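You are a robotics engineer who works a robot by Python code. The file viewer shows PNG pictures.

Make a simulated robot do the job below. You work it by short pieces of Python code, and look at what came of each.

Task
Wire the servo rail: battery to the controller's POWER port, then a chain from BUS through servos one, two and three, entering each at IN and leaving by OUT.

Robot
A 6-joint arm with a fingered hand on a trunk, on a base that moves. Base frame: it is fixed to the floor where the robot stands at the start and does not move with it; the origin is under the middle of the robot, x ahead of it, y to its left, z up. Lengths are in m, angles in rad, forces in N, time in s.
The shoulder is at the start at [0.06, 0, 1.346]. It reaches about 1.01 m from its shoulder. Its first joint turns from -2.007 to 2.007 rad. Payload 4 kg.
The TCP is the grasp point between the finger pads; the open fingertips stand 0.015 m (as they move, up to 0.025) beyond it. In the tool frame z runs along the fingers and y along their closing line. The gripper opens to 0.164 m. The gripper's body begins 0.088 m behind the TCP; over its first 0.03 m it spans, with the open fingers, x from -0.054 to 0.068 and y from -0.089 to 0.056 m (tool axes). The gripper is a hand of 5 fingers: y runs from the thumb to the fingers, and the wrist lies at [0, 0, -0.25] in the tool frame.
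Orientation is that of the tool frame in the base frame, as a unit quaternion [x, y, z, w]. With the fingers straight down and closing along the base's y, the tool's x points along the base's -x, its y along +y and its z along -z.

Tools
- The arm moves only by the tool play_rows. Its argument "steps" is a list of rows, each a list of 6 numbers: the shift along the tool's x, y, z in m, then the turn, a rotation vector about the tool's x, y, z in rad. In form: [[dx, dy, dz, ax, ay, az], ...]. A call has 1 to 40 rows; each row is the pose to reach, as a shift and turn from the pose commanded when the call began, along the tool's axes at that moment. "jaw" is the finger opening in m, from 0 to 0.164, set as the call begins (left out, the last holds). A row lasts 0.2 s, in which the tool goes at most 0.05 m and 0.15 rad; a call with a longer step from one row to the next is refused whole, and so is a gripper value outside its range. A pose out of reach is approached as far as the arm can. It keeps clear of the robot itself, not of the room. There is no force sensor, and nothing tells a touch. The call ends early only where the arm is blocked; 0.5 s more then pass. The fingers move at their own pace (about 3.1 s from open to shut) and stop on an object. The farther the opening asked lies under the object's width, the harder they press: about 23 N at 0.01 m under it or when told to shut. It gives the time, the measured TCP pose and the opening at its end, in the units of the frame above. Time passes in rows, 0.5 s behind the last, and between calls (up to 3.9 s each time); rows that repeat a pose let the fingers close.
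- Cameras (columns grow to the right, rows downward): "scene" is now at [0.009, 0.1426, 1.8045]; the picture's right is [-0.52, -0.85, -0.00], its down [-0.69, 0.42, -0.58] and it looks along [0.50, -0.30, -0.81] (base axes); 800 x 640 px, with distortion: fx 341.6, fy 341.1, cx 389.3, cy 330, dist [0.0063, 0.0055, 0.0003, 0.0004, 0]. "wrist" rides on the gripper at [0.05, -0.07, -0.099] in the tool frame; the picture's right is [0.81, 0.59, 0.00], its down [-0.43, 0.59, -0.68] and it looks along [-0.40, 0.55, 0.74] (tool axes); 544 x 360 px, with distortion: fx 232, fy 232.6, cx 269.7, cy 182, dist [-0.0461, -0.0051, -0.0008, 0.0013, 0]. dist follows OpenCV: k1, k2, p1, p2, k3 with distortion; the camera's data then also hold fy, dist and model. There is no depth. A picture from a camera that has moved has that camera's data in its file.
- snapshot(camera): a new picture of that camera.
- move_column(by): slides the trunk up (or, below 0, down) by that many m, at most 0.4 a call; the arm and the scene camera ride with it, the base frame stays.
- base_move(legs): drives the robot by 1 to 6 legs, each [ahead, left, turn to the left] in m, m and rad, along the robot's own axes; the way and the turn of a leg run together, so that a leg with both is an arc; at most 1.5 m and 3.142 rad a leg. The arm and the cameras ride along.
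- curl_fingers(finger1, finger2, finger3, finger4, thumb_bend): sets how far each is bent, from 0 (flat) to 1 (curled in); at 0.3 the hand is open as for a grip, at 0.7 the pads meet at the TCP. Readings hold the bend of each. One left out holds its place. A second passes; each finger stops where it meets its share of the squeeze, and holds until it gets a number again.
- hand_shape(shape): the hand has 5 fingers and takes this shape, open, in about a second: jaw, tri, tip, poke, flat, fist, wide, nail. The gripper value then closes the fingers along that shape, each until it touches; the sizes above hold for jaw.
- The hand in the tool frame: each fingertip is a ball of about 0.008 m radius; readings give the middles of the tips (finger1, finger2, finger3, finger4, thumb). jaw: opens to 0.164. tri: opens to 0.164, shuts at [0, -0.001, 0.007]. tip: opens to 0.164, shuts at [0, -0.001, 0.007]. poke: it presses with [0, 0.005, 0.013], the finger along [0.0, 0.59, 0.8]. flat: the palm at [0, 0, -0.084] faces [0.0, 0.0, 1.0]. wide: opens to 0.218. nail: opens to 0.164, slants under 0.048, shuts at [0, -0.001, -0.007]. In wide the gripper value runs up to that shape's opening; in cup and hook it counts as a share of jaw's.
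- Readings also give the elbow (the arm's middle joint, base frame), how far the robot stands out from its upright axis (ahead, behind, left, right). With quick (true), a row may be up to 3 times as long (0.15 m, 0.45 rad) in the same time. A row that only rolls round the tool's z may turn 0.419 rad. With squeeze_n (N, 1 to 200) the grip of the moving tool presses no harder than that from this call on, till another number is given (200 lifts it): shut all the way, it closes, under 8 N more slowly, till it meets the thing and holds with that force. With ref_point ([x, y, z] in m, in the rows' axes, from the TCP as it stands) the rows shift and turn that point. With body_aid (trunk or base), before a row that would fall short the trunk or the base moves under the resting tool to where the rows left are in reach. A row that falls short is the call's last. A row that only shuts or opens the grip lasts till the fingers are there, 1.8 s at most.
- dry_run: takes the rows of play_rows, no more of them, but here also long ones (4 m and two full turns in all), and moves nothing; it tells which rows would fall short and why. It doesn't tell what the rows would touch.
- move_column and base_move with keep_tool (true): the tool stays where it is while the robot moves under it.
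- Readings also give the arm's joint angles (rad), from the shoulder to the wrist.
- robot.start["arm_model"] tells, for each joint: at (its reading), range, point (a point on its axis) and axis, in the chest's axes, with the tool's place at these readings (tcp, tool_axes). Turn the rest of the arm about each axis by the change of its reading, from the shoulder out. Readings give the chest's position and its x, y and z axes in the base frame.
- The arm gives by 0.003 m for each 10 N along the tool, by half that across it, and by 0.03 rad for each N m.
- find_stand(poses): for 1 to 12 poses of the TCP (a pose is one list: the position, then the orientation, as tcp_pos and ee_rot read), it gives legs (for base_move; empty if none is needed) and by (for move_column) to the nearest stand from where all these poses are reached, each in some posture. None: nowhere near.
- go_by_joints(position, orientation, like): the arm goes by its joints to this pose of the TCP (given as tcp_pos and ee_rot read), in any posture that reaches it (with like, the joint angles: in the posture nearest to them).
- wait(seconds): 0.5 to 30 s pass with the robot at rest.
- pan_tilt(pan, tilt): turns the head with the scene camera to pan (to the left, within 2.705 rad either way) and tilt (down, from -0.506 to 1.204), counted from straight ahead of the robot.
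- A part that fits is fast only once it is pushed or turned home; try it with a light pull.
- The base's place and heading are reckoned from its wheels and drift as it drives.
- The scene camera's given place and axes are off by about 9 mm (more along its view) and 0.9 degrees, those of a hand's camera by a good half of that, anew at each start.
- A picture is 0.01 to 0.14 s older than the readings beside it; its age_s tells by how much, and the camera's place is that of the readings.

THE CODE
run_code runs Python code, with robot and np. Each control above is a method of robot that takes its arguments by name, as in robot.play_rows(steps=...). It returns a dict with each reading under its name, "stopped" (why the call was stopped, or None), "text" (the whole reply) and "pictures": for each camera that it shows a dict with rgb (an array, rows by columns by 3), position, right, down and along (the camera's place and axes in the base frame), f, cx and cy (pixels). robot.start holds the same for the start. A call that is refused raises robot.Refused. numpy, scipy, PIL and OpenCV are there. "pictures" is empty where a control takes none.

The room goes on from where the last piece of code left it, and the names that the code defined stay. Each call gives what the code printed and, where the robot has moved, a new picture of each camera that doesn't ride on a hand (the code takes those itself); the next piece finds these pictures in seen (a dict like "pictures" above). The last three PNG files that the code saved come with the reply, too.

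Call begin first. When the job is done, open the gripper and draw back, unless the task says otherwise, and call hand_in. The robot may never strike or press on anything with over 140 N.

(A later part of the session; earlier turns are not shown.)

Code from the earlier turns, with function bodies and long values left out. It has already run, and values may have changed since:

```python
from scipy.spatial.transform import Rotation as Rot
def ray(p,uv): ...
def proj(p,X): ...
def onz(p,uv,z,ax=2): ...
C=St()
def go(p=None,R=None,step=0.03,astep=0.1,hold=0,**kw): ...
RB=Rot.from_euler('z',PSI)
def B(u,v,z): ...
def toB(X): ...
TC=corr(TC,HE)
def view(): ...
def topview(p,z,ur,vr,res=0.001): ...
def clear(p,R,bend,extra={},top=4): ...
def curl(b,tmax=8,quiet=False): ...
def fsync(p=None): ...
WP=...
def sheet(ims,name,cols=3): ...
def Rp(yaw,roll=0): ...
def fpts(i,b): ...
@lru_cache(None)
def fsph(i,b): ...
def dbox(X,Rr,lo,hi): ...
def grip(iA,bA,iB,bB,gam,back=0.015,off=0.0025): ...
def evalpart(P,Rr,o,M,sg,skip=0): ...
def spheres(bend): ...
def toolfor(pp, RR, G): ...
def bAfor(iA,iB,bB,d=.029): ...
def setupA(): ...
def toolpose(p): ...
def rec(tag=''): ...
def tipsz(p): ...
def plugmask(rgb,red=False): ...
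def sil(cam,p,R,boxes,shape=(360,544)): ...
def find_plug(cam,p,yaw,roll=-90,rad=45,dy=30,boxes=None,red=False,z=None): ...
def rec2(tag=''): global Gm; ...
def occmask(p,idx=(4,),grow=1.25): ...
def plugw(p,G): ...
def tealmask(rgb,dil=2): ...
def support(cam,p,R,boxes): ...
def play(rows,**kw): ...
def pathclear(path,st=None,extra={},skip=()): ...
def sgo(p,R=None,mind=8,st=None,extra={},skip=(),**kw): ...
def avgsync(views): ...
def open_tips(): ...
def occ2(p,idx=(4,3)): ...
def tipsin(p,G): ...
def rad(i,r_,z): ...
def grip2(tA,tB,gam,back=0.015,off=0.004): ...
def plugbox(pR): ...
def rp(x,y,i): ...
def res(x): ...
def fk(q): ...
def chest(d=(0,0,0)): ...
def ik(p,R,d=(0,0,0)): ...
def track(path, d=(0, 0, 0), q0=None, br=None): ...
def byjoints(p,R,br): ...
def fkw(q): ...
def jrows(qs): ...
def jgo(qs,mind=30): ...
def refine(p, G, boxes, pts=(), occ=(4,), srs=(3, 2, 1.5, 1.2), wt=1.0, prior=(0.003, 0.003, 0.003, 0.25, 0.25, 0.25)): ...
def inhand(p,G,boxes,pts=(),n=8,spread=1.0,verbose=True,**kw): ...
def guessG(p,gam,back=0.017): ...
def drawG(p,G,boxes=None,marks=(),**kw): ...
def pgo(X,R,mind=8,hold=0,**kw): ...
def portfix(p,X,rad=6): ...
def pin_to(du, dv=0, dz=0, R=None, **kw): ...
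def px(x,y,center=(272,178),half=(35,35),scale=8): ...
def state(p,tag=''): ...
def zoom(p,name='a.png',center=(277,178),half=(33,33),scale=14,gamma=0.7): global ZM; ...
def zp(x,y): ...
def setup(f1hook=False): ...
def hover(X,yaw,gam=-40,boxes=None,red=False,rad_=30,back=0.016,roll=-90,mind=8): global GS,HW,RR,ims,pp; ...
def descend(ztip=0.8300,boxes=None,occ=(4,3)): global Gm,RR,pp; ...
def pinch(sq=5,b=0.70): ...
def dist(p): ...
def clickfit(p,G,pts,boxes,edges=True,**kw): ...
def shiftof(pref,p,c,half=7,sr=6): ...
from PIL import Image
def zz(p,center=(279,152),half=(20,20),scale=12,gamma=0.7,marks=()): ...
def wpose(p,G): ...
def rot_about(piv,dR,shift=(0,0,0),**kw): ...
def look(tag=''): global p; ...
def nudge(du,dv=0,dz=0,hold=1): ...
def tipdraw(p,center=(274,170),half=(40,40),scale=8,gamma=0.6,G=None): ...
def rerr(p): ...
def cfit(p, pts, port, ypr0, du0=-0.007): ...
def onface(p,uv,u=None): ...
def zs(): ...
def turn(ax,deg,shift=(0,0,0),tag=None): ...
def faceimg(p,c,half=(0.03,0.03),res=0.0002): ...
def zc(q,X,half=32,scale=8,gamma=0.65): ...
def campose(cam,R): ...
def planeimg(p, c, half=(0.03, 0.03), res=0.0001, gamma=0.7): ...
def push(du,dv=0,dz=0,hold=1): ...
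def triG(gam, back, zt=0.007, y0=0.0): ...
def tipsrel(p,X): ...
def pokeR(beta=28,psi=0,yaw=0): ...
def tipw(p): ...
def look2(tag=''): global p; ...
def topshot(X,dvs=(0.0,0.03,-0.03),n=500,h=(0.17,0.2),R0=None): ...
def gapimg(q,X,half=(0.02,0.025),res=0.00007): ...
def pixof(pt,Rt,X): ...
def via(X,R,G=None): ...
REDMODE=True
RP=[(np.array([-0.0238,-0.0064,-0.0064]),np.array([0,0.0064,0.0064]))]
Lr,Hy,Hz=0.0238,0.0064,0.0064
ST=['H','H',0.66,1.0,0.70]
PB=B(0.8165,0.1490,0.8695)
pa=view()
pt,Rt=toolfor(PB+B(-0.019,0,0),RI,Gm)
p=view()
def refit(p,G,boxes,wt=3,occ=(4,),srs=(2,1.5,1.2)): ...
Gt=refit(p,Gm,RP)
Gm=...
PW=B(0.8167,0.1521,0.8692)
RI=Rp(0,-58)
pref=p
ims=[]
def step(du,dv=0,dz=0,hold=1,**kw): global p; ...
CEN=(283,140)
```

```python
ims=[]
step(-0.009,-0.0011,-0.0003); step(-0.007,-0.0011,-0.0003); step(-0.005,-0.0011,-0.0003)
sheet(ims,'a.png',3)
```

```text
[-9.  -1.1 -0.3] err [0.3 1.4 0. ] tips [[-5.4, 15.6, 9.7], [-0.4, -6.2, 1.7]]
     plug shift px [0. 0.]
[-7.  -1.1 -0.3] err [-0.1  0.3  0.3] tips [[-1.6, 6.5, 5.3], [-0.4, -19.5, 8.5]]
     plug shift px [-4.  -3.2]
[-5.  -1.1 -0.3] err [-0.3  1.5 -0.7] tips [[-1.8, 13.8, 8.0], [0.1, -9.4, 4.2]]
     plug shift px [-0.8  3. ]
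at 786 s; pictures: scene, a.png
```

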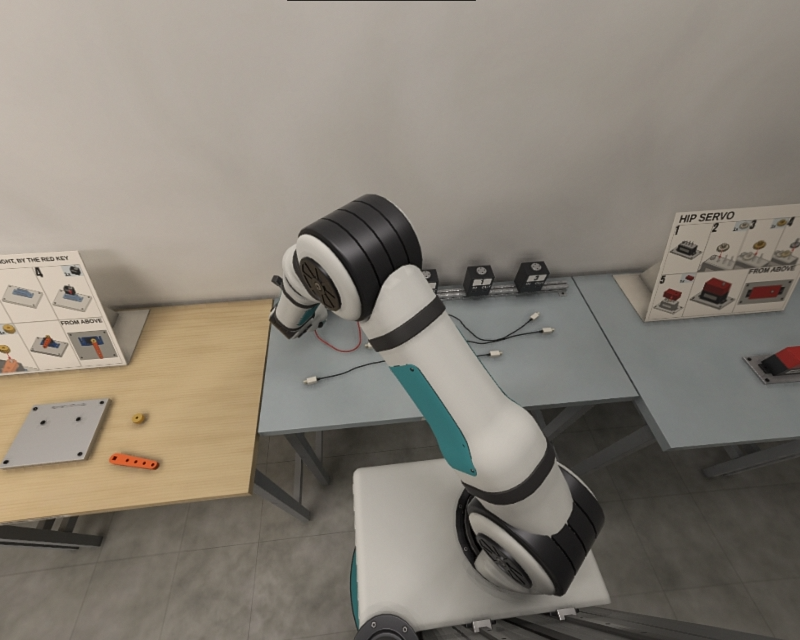

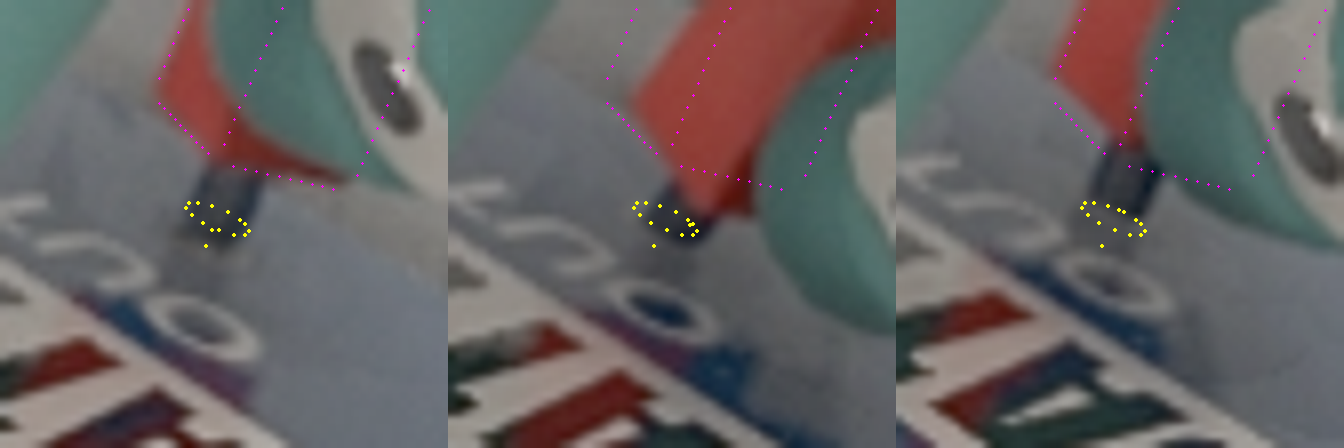

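```python
C.r=robot.wait(seconds=0.8); p=view(); state(p); print(C.r['bend'],dist(p))
zoom(p,'a.png',center=(280,155),half=(36,36),scale=13,gamma=0.55)
```

```text
err [-0.1  1.5 -0.7] tips [[-2.0, 15.3, 8.1], [0.2, -9.2, 4.7]]
[0.75, 0.75, 0.66, 1.0, 0.69] 24.832438462623845
at 787 s; pictures: scene, a.png
```

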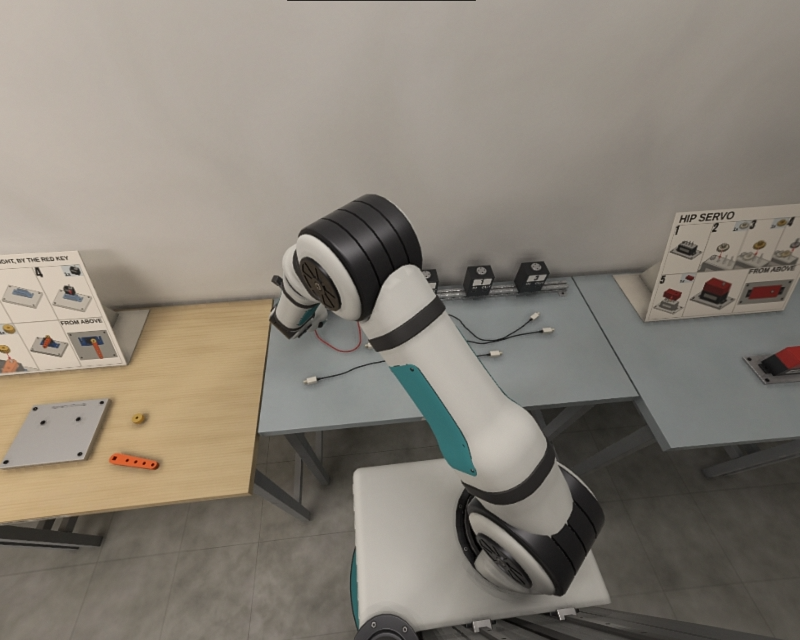

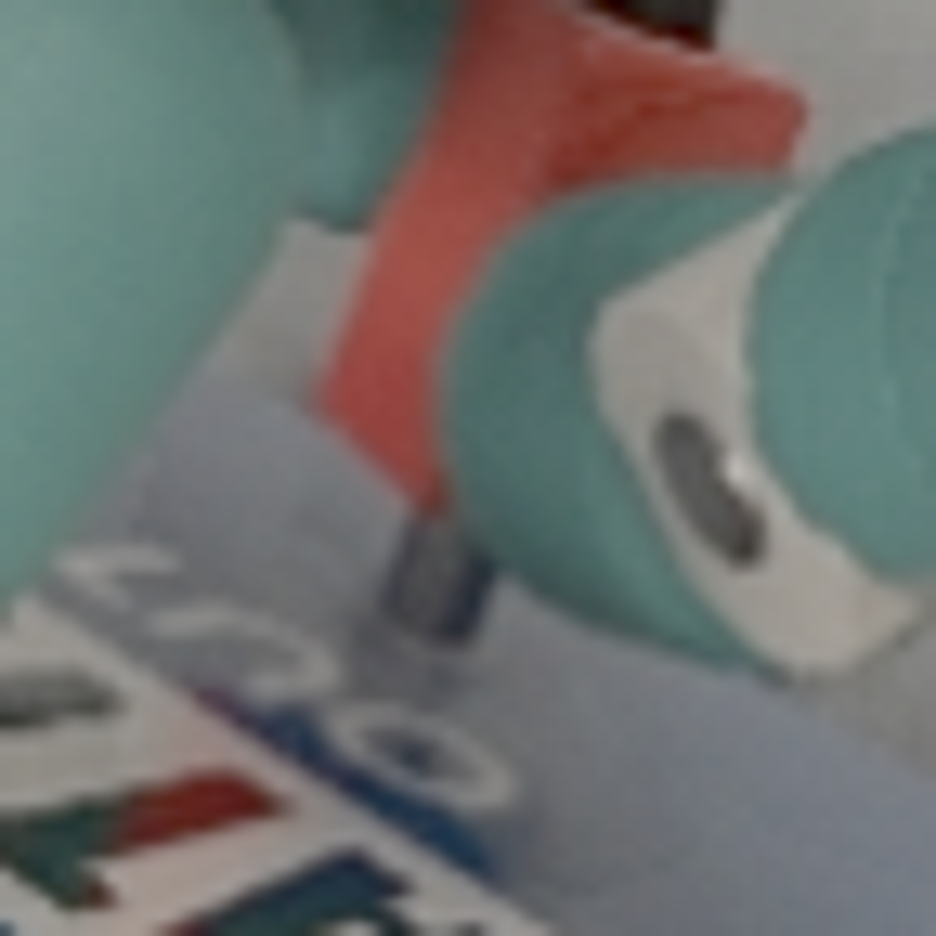

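```python
ims=[]; pref=p
step(-0.0033,-0.0015,-0.0002); step(-0.0055,-0.0015,-0.0002); step(-0.007,-0.0015,-0.0002)
sheet(ims,'a.png',3)
```

```text
[-3.3 -1.5 -0.2] err [-0.7  1.1  0.4] tips [[-2.4, 16.4, 7.6], [0.0, -8.3, 3.6]]
     plug shift px [0. 1.]
[-5.5 -1.5 -0.2] err [-0.3  1.2 -0.1] tips [[-1.8, 16.2, 8.1], [0.0, -8.3, 3.6]]
     plug shift px [0.  0.2]
[-7.  -1.5 -0.2] err [ 0.   0.5 -1.3] tips [[-2.6, 15.6, 9.0], [-0.4, -6.9, 3.8]]
     plug shift px [1.4 2.4]
at 789 s; pictures: scene, a.png
```

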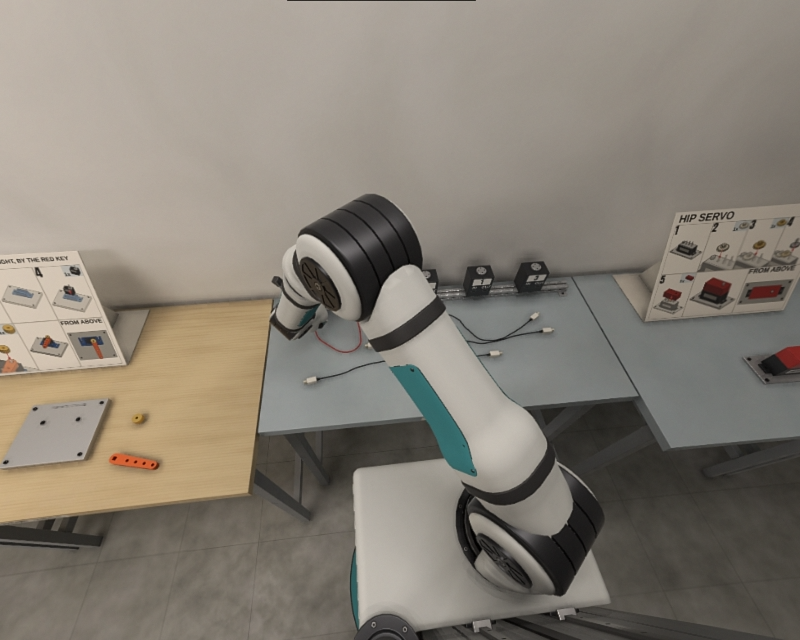

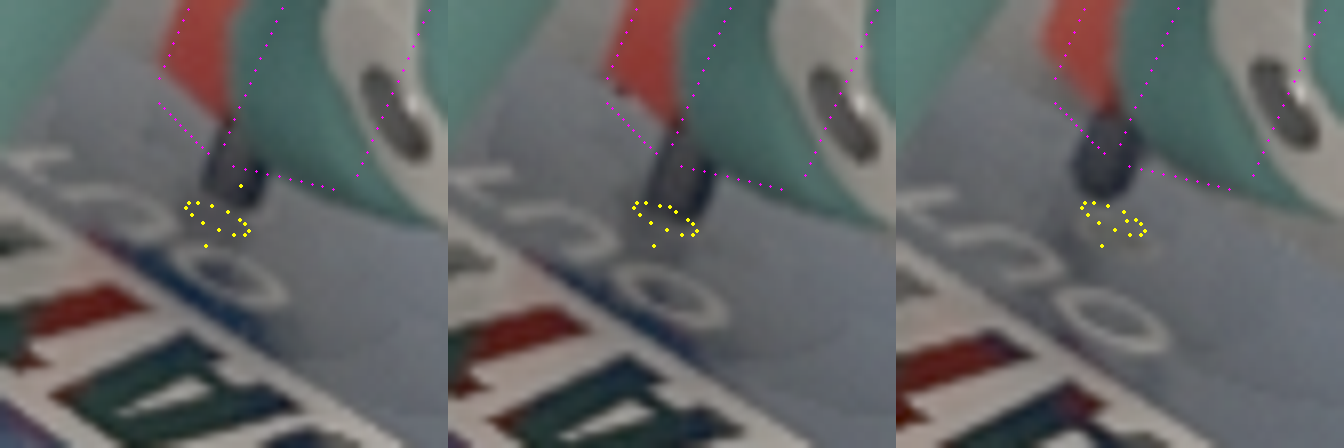

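```python
go(C.p+B(-0.02,0,0.0),step=0.006,hold=2); p=view(); state(p); print(C.r['bend'],dist(p))
zoom(p,'a.png',center=(280,160),half=(36,36),scale=13,gamma=0.55)
```

```text
err [-0.8  0.6  0.2] tips [[-2.6, 15.6, 9.0], [-0.4, -6.9, 3.8]]
[0.75, 0.75, 0.66, 1.0, 0.69] 23.197629189208104
at 790 s; pictures: scene, a.png
```

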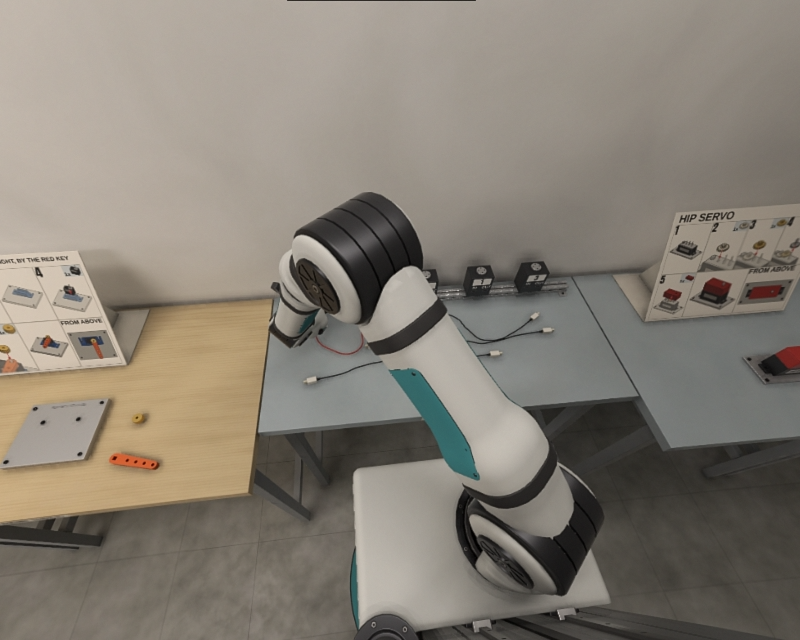

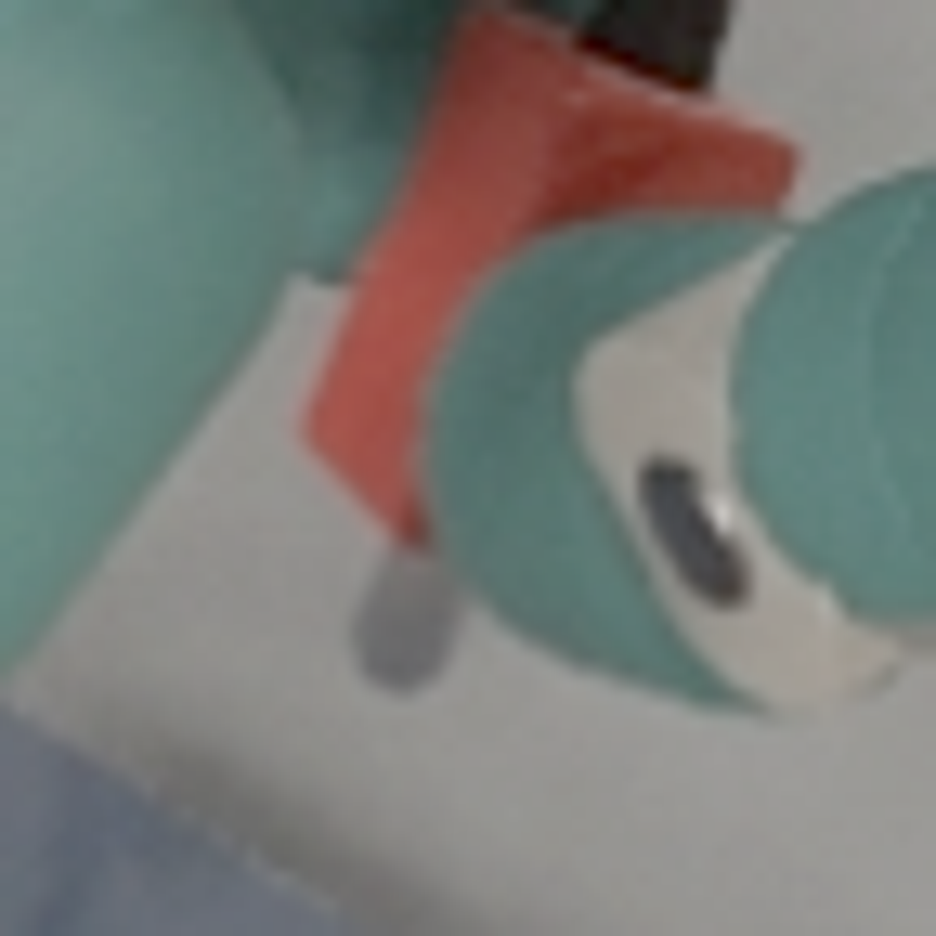

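```python
Gm=clickfit(p,Gm,[((0,-Hy,-Hz),(298,435)),((-Lr,-Hy,-Hz),(470,3)),((0,-Hy,Hz),(402,550)),((-Lr,Hy,Hz),(808,148)),((-Lr,-Hy,Hz),(575,95)),((0.0066,0,0),(404,640))],RP,wt=3)
for st in (ST,[0.0,'H',0.66,1.0,0.70],[0.3,'H',0.66,1.0,0.70]):
  for roll in (-70,-58,-45):
    pi=toolfor(PW+B(-0.005,0,0),Rp(0,roll),Gm); print(st[0],roll,clear(*pi,st))
```

```text
res [[-0.0, -0.3], [0.1, 0.2], [0.7, -0.6], [0.1, -0.3], [-0.5, 0.4], [-0.4, 0.4]]
  tip [ 9.1 -1.3 24.6] ypr [ -1.2   5.3 -57.4] [[-13.7, -4.6, -11.4], [-11.4, -1.7, 11.5]]
res [[0.1, -0.3], [-0.3, 0.2], [0.3, -0.1], [-0.1, -0.2], [-1.2, 1.0], [-0.2, 0.3]]
  tip [ 9.3 -1.4 24.5] ypr [ -0.6   2.9 -58.1] [[-13.9, -5.0, -10.9], [-11.1, -2.3, 12.0]]
H -70 [(0.5, 'finger1.1', 'bat'), (4.5, 'thumb_bend.2', 'bat'), (15.4, 'finger3.2', 'bat'), (19.6, 'finger2.1', 'bat')]
H -58 [(2.2, 'finger1.1', 'bat'), (4.5, 'thumb_bend.2', 'bat'), (15.4, 'finger3.2', 'bat'), (19.6, 'finger2.1', 'bat')]
H -45 [(1.4, 'finger1.1', 'bat'), (4.5, 'thumb_bend.2', 'bat'), (15.4, 'finger3.2', 'bat'), (19.6, 'finger2.1', 'bat')]
0.0 -70 [(4.5, 'thumb_bend.2', 'bat'), (13.2, 'finger1.2', 'wall'), (15.4, 'finger3.2', 'bat'), (19.6, 'finger2.1', 'bat')]
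0.0 -58 [(4.5, 'thumb_bend.2', 'bat'), (13.2, 'finger1.2', 'wall'), (15.4, 'finger3.2', 'bat'), (19.6, 'finger2.1', 'bat')]
0.0 -45 [(4.5, 'thumb_bend.2', 'bat'), (13.2, 'finger1.2', 'wall'), (15.4, 'finger3.2', 'bat'), (19.6, 'finger2.1', 'bat')]
0.3 -70 [(4.5, 'thumb_bend.2', 'bat'), (10.9, 'finger1.2', 'bat'), (15.4, 'finger3.2', 'bat'), (19.6, 'finger2.1', 'bat')]
0.3 -58 [(4.5, 'thumb_bend.2', 'bat'), (12.8, 'finger1.2', 'bat'), (15.4, 'finger3.2', 'bat'), (19.6, 'finger2.1', 'bat')]
0.3 -45 [(4.5, 'thumb_bend.2', 'bat'), (11.4, 'finger1.2', 'bat'), (15.4, 'finger3.2', 'bat'), (19.6, 'finger2.1', 'bat')]
at 790 s; pictures: none, as the robot has not moved
```

```python
ims=[]
go(C.p+B(-0.035,0,-0.005),step=0.01,hold=1)
play([(C.p,C.R)],squeeze_n=35); C.r=robot.curl_fingers(finger3=0.73,thumb_bend=0.725); p=rec('tight'); C.r=robot.wait(seconds=0.6); p=rec('w'); print(dist(p))
if dist(p)>19:
    curl([0.15,None,None,None,None],quiet=True); ST=[0.15,'H',0.66,1.0,0.70]; p=rec('f1'); print(dist(p))
sheet(ims,'b.png',3)
zoom(p,'a.png',center=(280,163),half=(36,36),scale=13,gamma=0.55)
```

```text
tight t 792.7 err [ 0.3 -0.6  0.7] bend [0.75, 0.75, 0.69, 1.0, 0.71] [-0.0071, 0.0076, 0.0069] [0.0003, -0.0143, 0.0102]
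w t 793.3 err [ 0.3 -0.6  0.7] bend [0.75, 0.75, 0.68, 1.0, 0.71] [-0.0071, 0.0076, 0.0069] [-0.0004, -0.0134, 0.0095]
22.195720308203562
f1 t 795.4 err [ 0.3 -0.6  0.7] bend [0.56, 0.75, 0.67, 1.0, 0.73] [-0.0029, 0.0156, 0.0081] [0.0003, -0.0091, 0.0071]
24.92649193127665
at 795 s; pictures: scene, b.png, a.png
```

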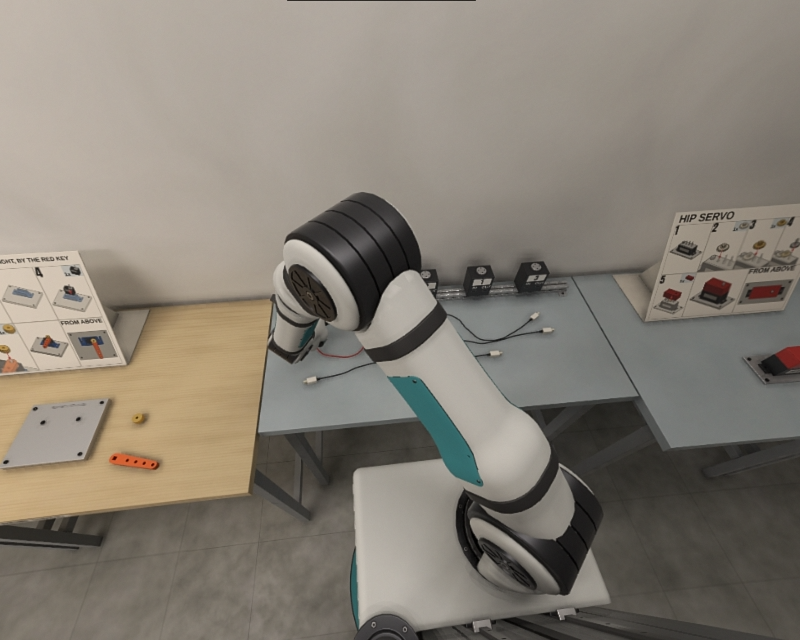

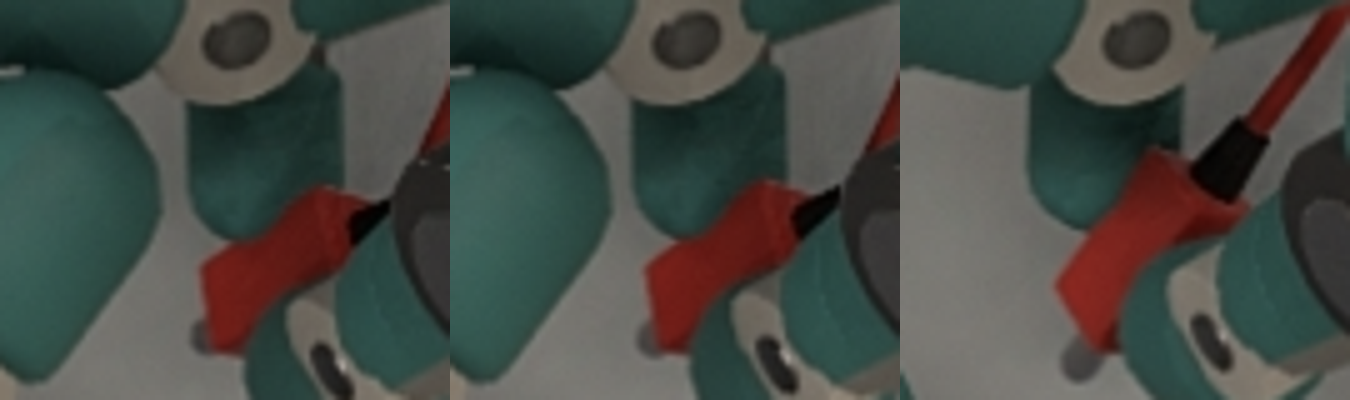

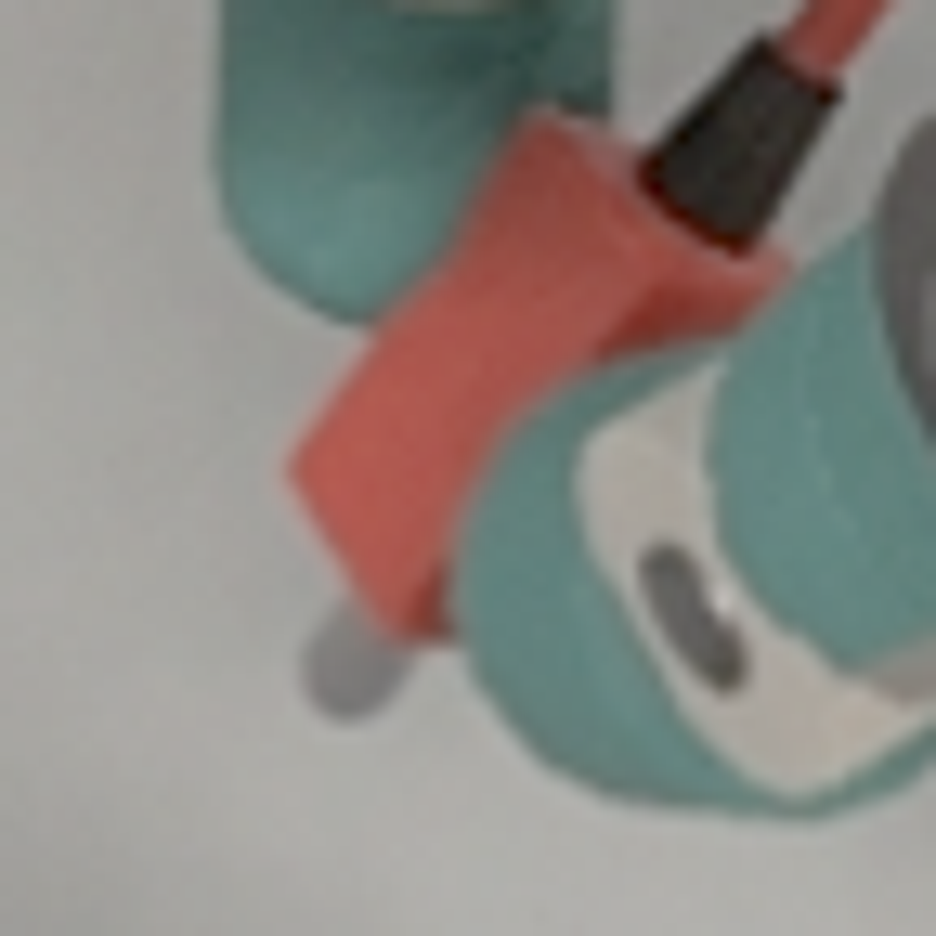

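```python
C.r=robot.wait(seconds=2.0); p=rec('w'); print(C.r['fingertips'],dist(p))
zoom(p,'a.png',center=(280,163),half=(36,36),scale=13,gamma=0.55)
```

```text
w t 797.4 err [ 0.3 -0.6  0.7] bend [0.56, 0.75, 0.67, 1.0, 0.73] [-0.0029, 0.0156, 0.0081] [0.0003, -0.0091, 0.0071]
[[0.0437, -0.0144, -0.0147], [0.0158, 0.0214, -0.032], [-0.0029, 0.0156, 0.0081], [0.0197, 0.0053, -0.0459], [0.0003, -0.0091, 0.0071]] 24.92649193127665
at 797 s; pictures: scene, a.png
```

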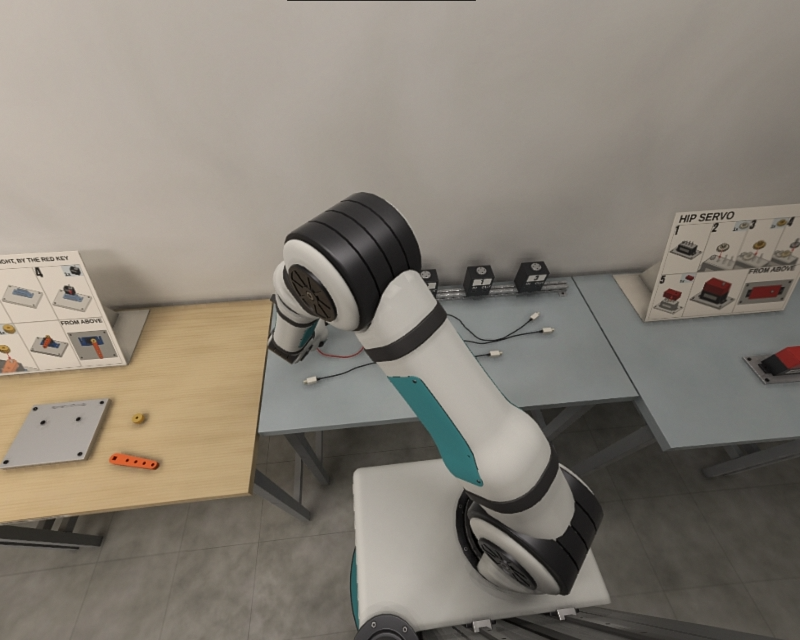

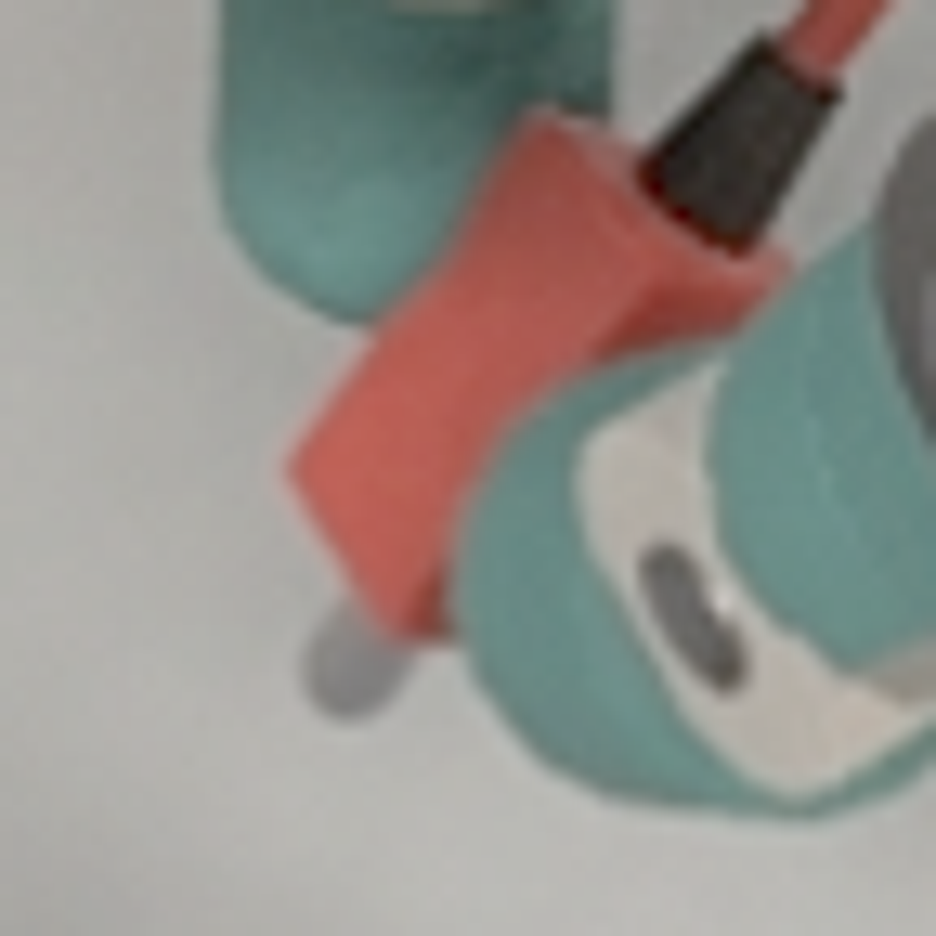

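```python
ims=[]
for k in range(4):
    C.r=robot.curl_fingers(finger1=0.1); p=rec('f1'); print(C.r['fingertips'][0],dist(p))
    if C.r['bend'][0]<0.2: break
print(C.r['text'][-500:])
sheet(ims,'b.png',2)
```

```text
f1 t 798.5 err [ 0.3 -0.6  0.7] bend [0.45, 0.75, 0.66, 1.0, 0.76] [0.0052, 0.0208, 0.0069] [0.0005, -0.0031, 0.0037]
[0.0582, -0.0193, -0.0062] 24.567051105087884
f1 t 799.8 err [ 0.3 -0.6  0.7] bend [0.36, 0.75, 0.71, 1.0, 0.77] [0.014, 0.0191, 0.0021] [0.0004, 0.0027, -0.001]
[0.0751, -0.0239, -0.001] 21.529746863351647
f1 t 801.1 err [ 0.3 -0.6  0.8] bend [0.22, 0.75, 0.76, 1.0, 0.74] [0.018, 0.0106, -0.0044] [-0.0004, -0.0014, 0.0035]
[0.0954, -0.0308, -0.0023] 23.344592521609798
f1 t 802.0 err [ 0.3 -0.6  0.7] bend [0.12, 0.75, 0.76, 1.0, 0.74] [0.018, 0.0106, -0.0044] [-0.0004, -0.0014, 0.0035]
[0.1068, -0.0348, -0.008] 23.344592521609798
08], [0.0158, 0.0214, -0.032], [0.018, 0.0106, -0.0044], [0.0197, 0.0053, -0.0459], [-0.0004, -0.0014, 0.0035]]
joint angles: [-0.74, 0.74, 0.0, 1.939, 1.337, -0.545, 1.19]
elbow: [0.402, -0.02, 1.4023]
trunk travel left (down, up): [-0.691, 0.299]
robot x, y, heading: [0.134, -0.1813, -0.088]
stands out: [0.678, 0.333, 0.396, 0.314]
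chest position: [0.1303, -0.1738, 1.1654]
chest axes: [[0.9959, -0.0905, -0.0013], [0.0905, 0.9959, -0.0022], [0.0015, 0.0021, 1.0]]
head pan, tilt: [-0.099, 0.948]
at 802 s; pictures: scene, b.png
```

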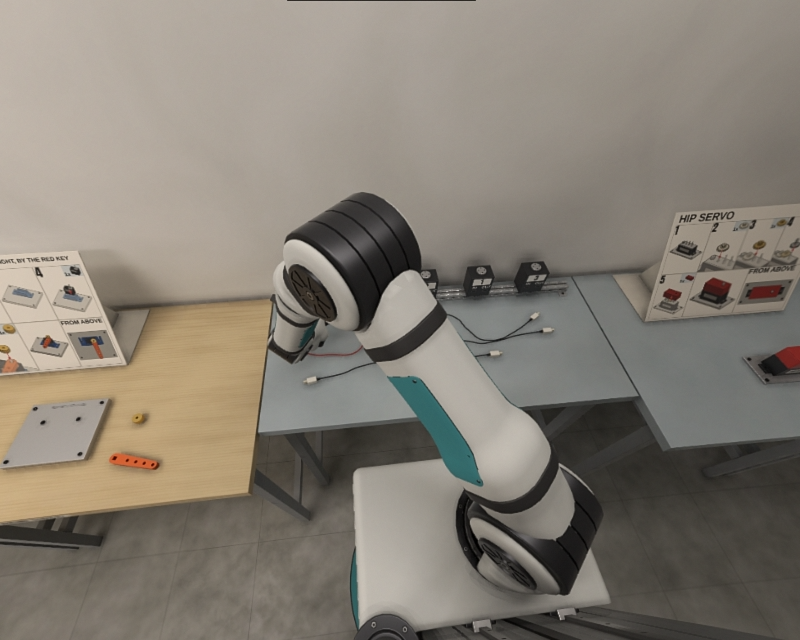

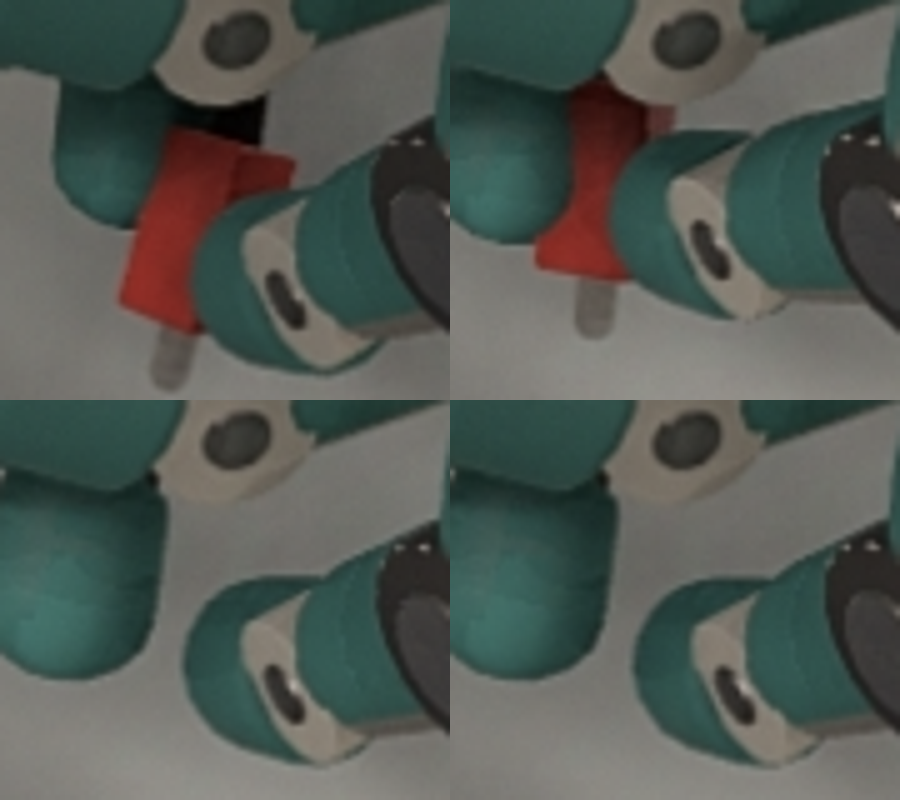

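```python
go(C.p+B(-0.02,0,0.07)); play([(C.p,C.R)],squeeze_n=12)
curl([0.0,None,0.5,None,0.5],quiet=True); curl([None,None,0.57,None,0.675]); ST=[0.0,'H',0.57,1.0,0.675]
p=view(); Image.fromarray(p['rgb']).resize((1088,720),Image.LANCZOS).save('w.png')
topview(p,0.827,(0.84,0.6),(0.28,-0.02),0.0004).save('a.png')
```

```text
t 811.8 bend [0.02, 0.75, 0.56, 1.0, 0.67] tips [[0.1115, -0.0359, -0.0116], [0.0158, 0.0214, -0.032], [-0.0221, 0.0301, 0.0058], [0.0197, 0.0053, -0.0459], [-0.0004, -0.0105, 0.0028]]
at 812 s; pictures: scene, w.png, a.png
```

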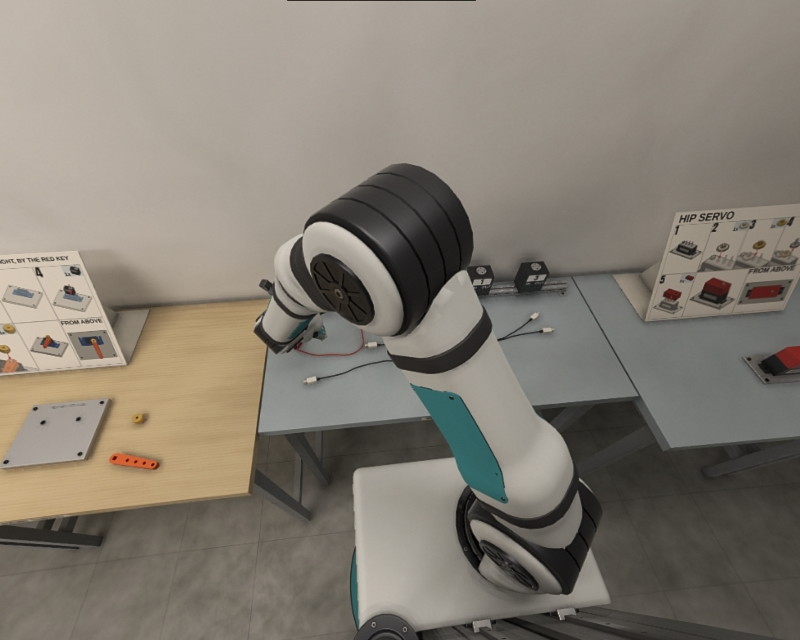

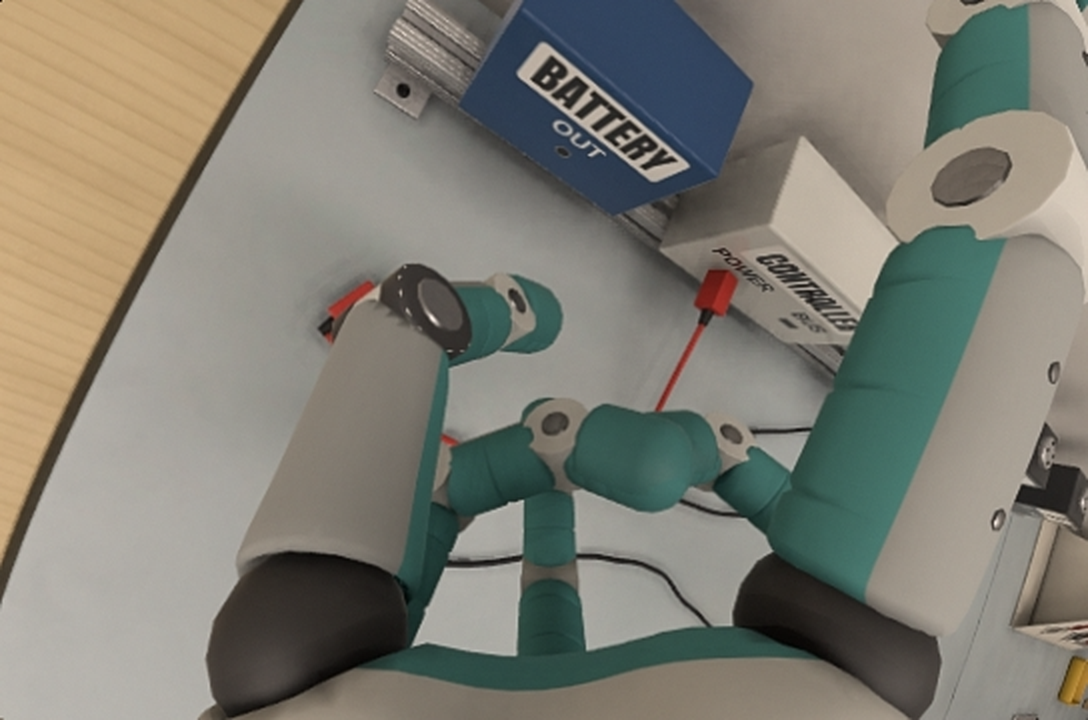

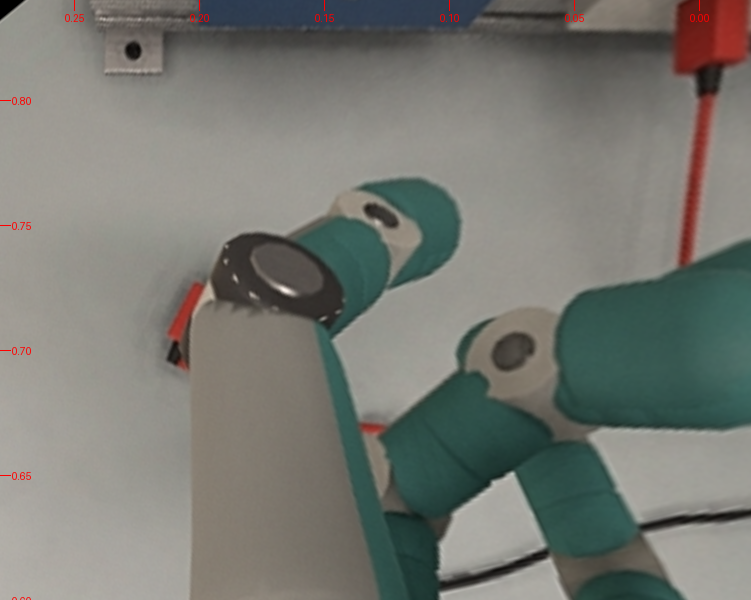

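```python
for b in (0.73,0.68,0.66,0.685):
    C.r=robot.curl_fingers(thumb_bend=b,finger3=0.6); C.r=robot.wait(seconds=0.5); print(b,C.r['bend'][4],C.r['fingertips'][4],C.r['fingertips'][2])
ST=[0.0,'H',0.6,1.0,0.68]
p=hover(B(0.724,0.197,0.827),-25,-38,boxes=RP,red=True,rad_=35,back=0.017)
sheet(ims,'a.png',1); print(C.r['joint angles'])
```

```text
0.73 0.73 [0.0007, -0.0005, 0.0012] [-0.0169, 0.0236, 0.0053]
0.68 0.69 [0.0002, -0.0083, 0.003] [-0.0169, 0.0236, 0.0053]
0.66 0.66 [-0.0008, -0.0121, 0.0029] [-0.0169, 0.0236, 0.0053]
0.685 0.68 [-0.0004, -0.0081, 0.0037] [-0.0169, 0.0236, 0.0053]
eps 8.0 rA 0.0201
fit n 77 rms px 0.40 sd [ 0.1243  0.2209 17.0908]
score 0.87
plug at [0.7232 0.1952 0.827 ] yaw,pitch,roll [-27.2   0.  -90. ]
[-1.016, 1.011, 0.0, 1.501, 2.039, -1.082, 0.283]
at 820 s; pictures: scene, a.png
```

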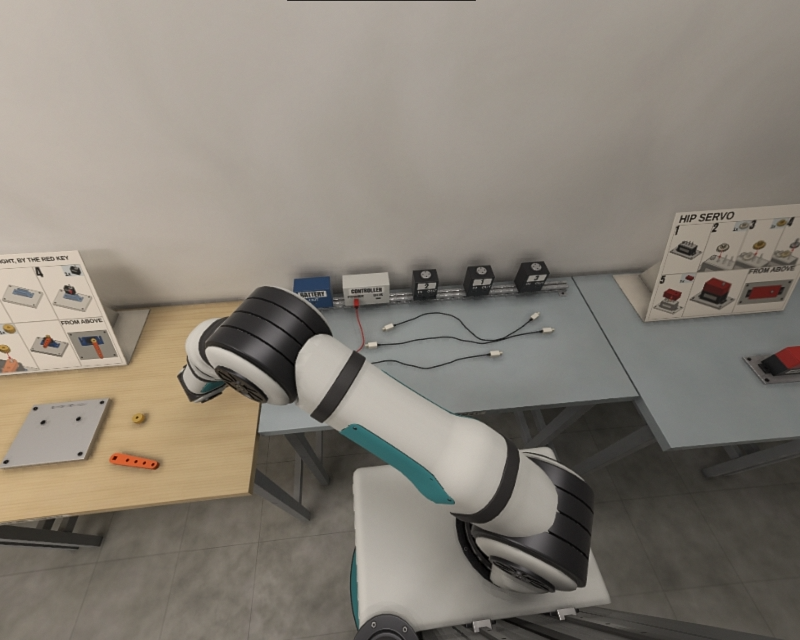

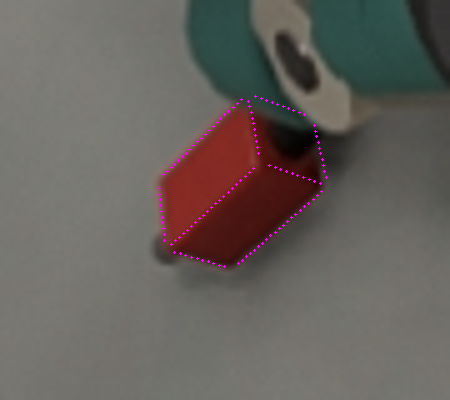

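```python
p=descend(0.8300,RP,(4,3))
p=pinch(12,0.72)
play([(C.p,C.R)],squeeze_n=35); C.r=robot.curl_fingers(finger3=0.73,thumb_bend=0.725); p=rec('tight'); C.r=robot.wait(seconds=0.6); p=rec('w'); print(dist(p))
sheet(ims[1:],'a.png',3)
```

```text
sync [-0.7  1.6 -1.5] fits [[0.723, 0.1969, 0.827], [0.7226, 0.1982, 0.827], [0.7235, 0.1986, 0.827]]
plug at [0.7231 0.1972 0.827 ] yaw,pitch,roll [-27.6   0.  -90. ]
low t 823.9 err [-0.1  0.2  0.8] bend [0.02, 0.75, 0.6, 1.0, 0.68] [-0.0169, 0.0236, 0.0053] [-0.0004, -0.0081, 0.0037]
tips z [0.8311 0.83  ] moved [0. 0. 0. 0. 0.]
[[-20.5, -4.0, -20.1], [-17.2, -2.7, 15.5]]
close t 825.5 err [-0.3  0.1  0.5] bend [0.02, 0.75, 0.64, 1.0, 0.68] [-0.0123, 0.016, 0.0075] [-0.0004, -0.0081, 0.0037]
lifted t 826.2 err [-0.   1.1  0.7] bend [0.02, 0.75, 0.62, 1.0, 0.8] [-0.0134, 0.0168, 0.01] [0.0, -0.0047, 0.0002]
dist 27.2
tight t 827.8 err [-0.2  0.5 -0.8] bend [0.02, 0.75, 0.62, 1.0, 0.77] [-0.0062, 0.0222, 0.01] [0.0006, 0.0008, 0.0009]
w t 828.4 err [-0.2  0.5 -0.7] bend [0.02, 0.75, 0.62, 1.0, 0.77] [-0.0062, 0.0222, 0.01] [0.0006, 0.0008, 0.0009]
24.22828925037837
at 828 s; pictures: scene, a.png
```

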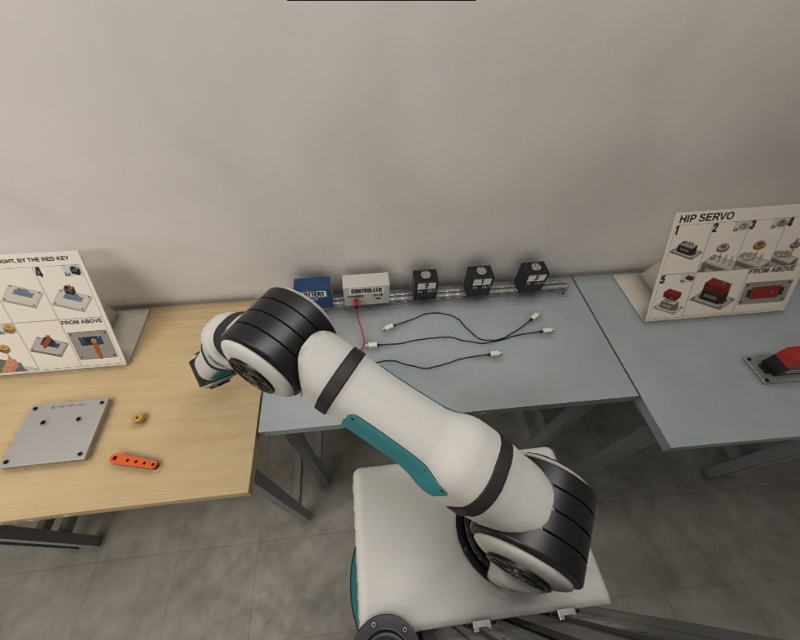

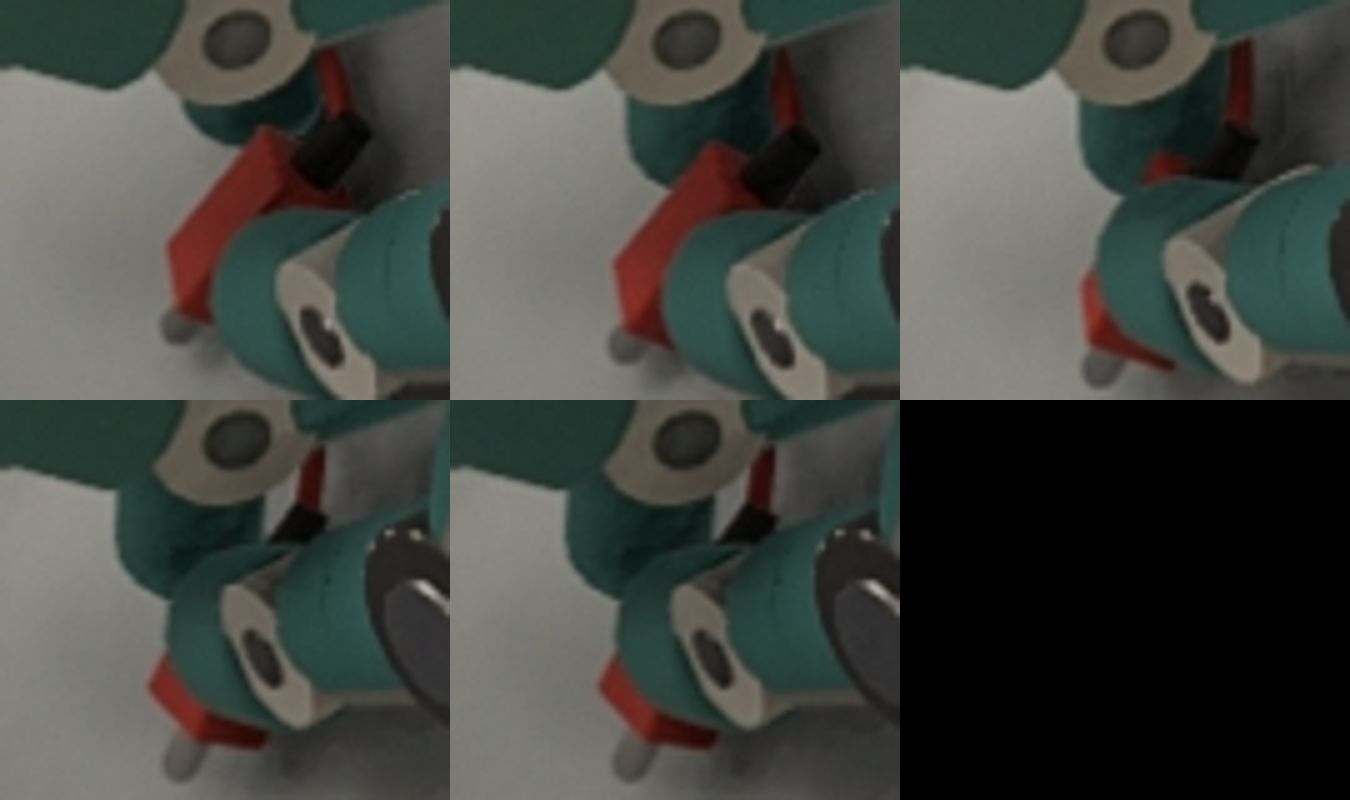

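```python
go(C.p+B(0.0,0,0.018),step=0.008,hold=2); p=rec('up'); print(dist(p))
zoom(p,'a.png',center=(283,167),half=(36,36),scale=13,gamma=0.6)
```

```text
up t 829.5 err [ 1.  -0.1 -0. ] bend [0.02, 0.75, 0.62, 1.0, 0.77] [-0.0062, 0.0222, 0.01] [0.0006, 0.0008, 0.0009]
24.22828925037837
at 830 s; pictures: scene, a.png
```

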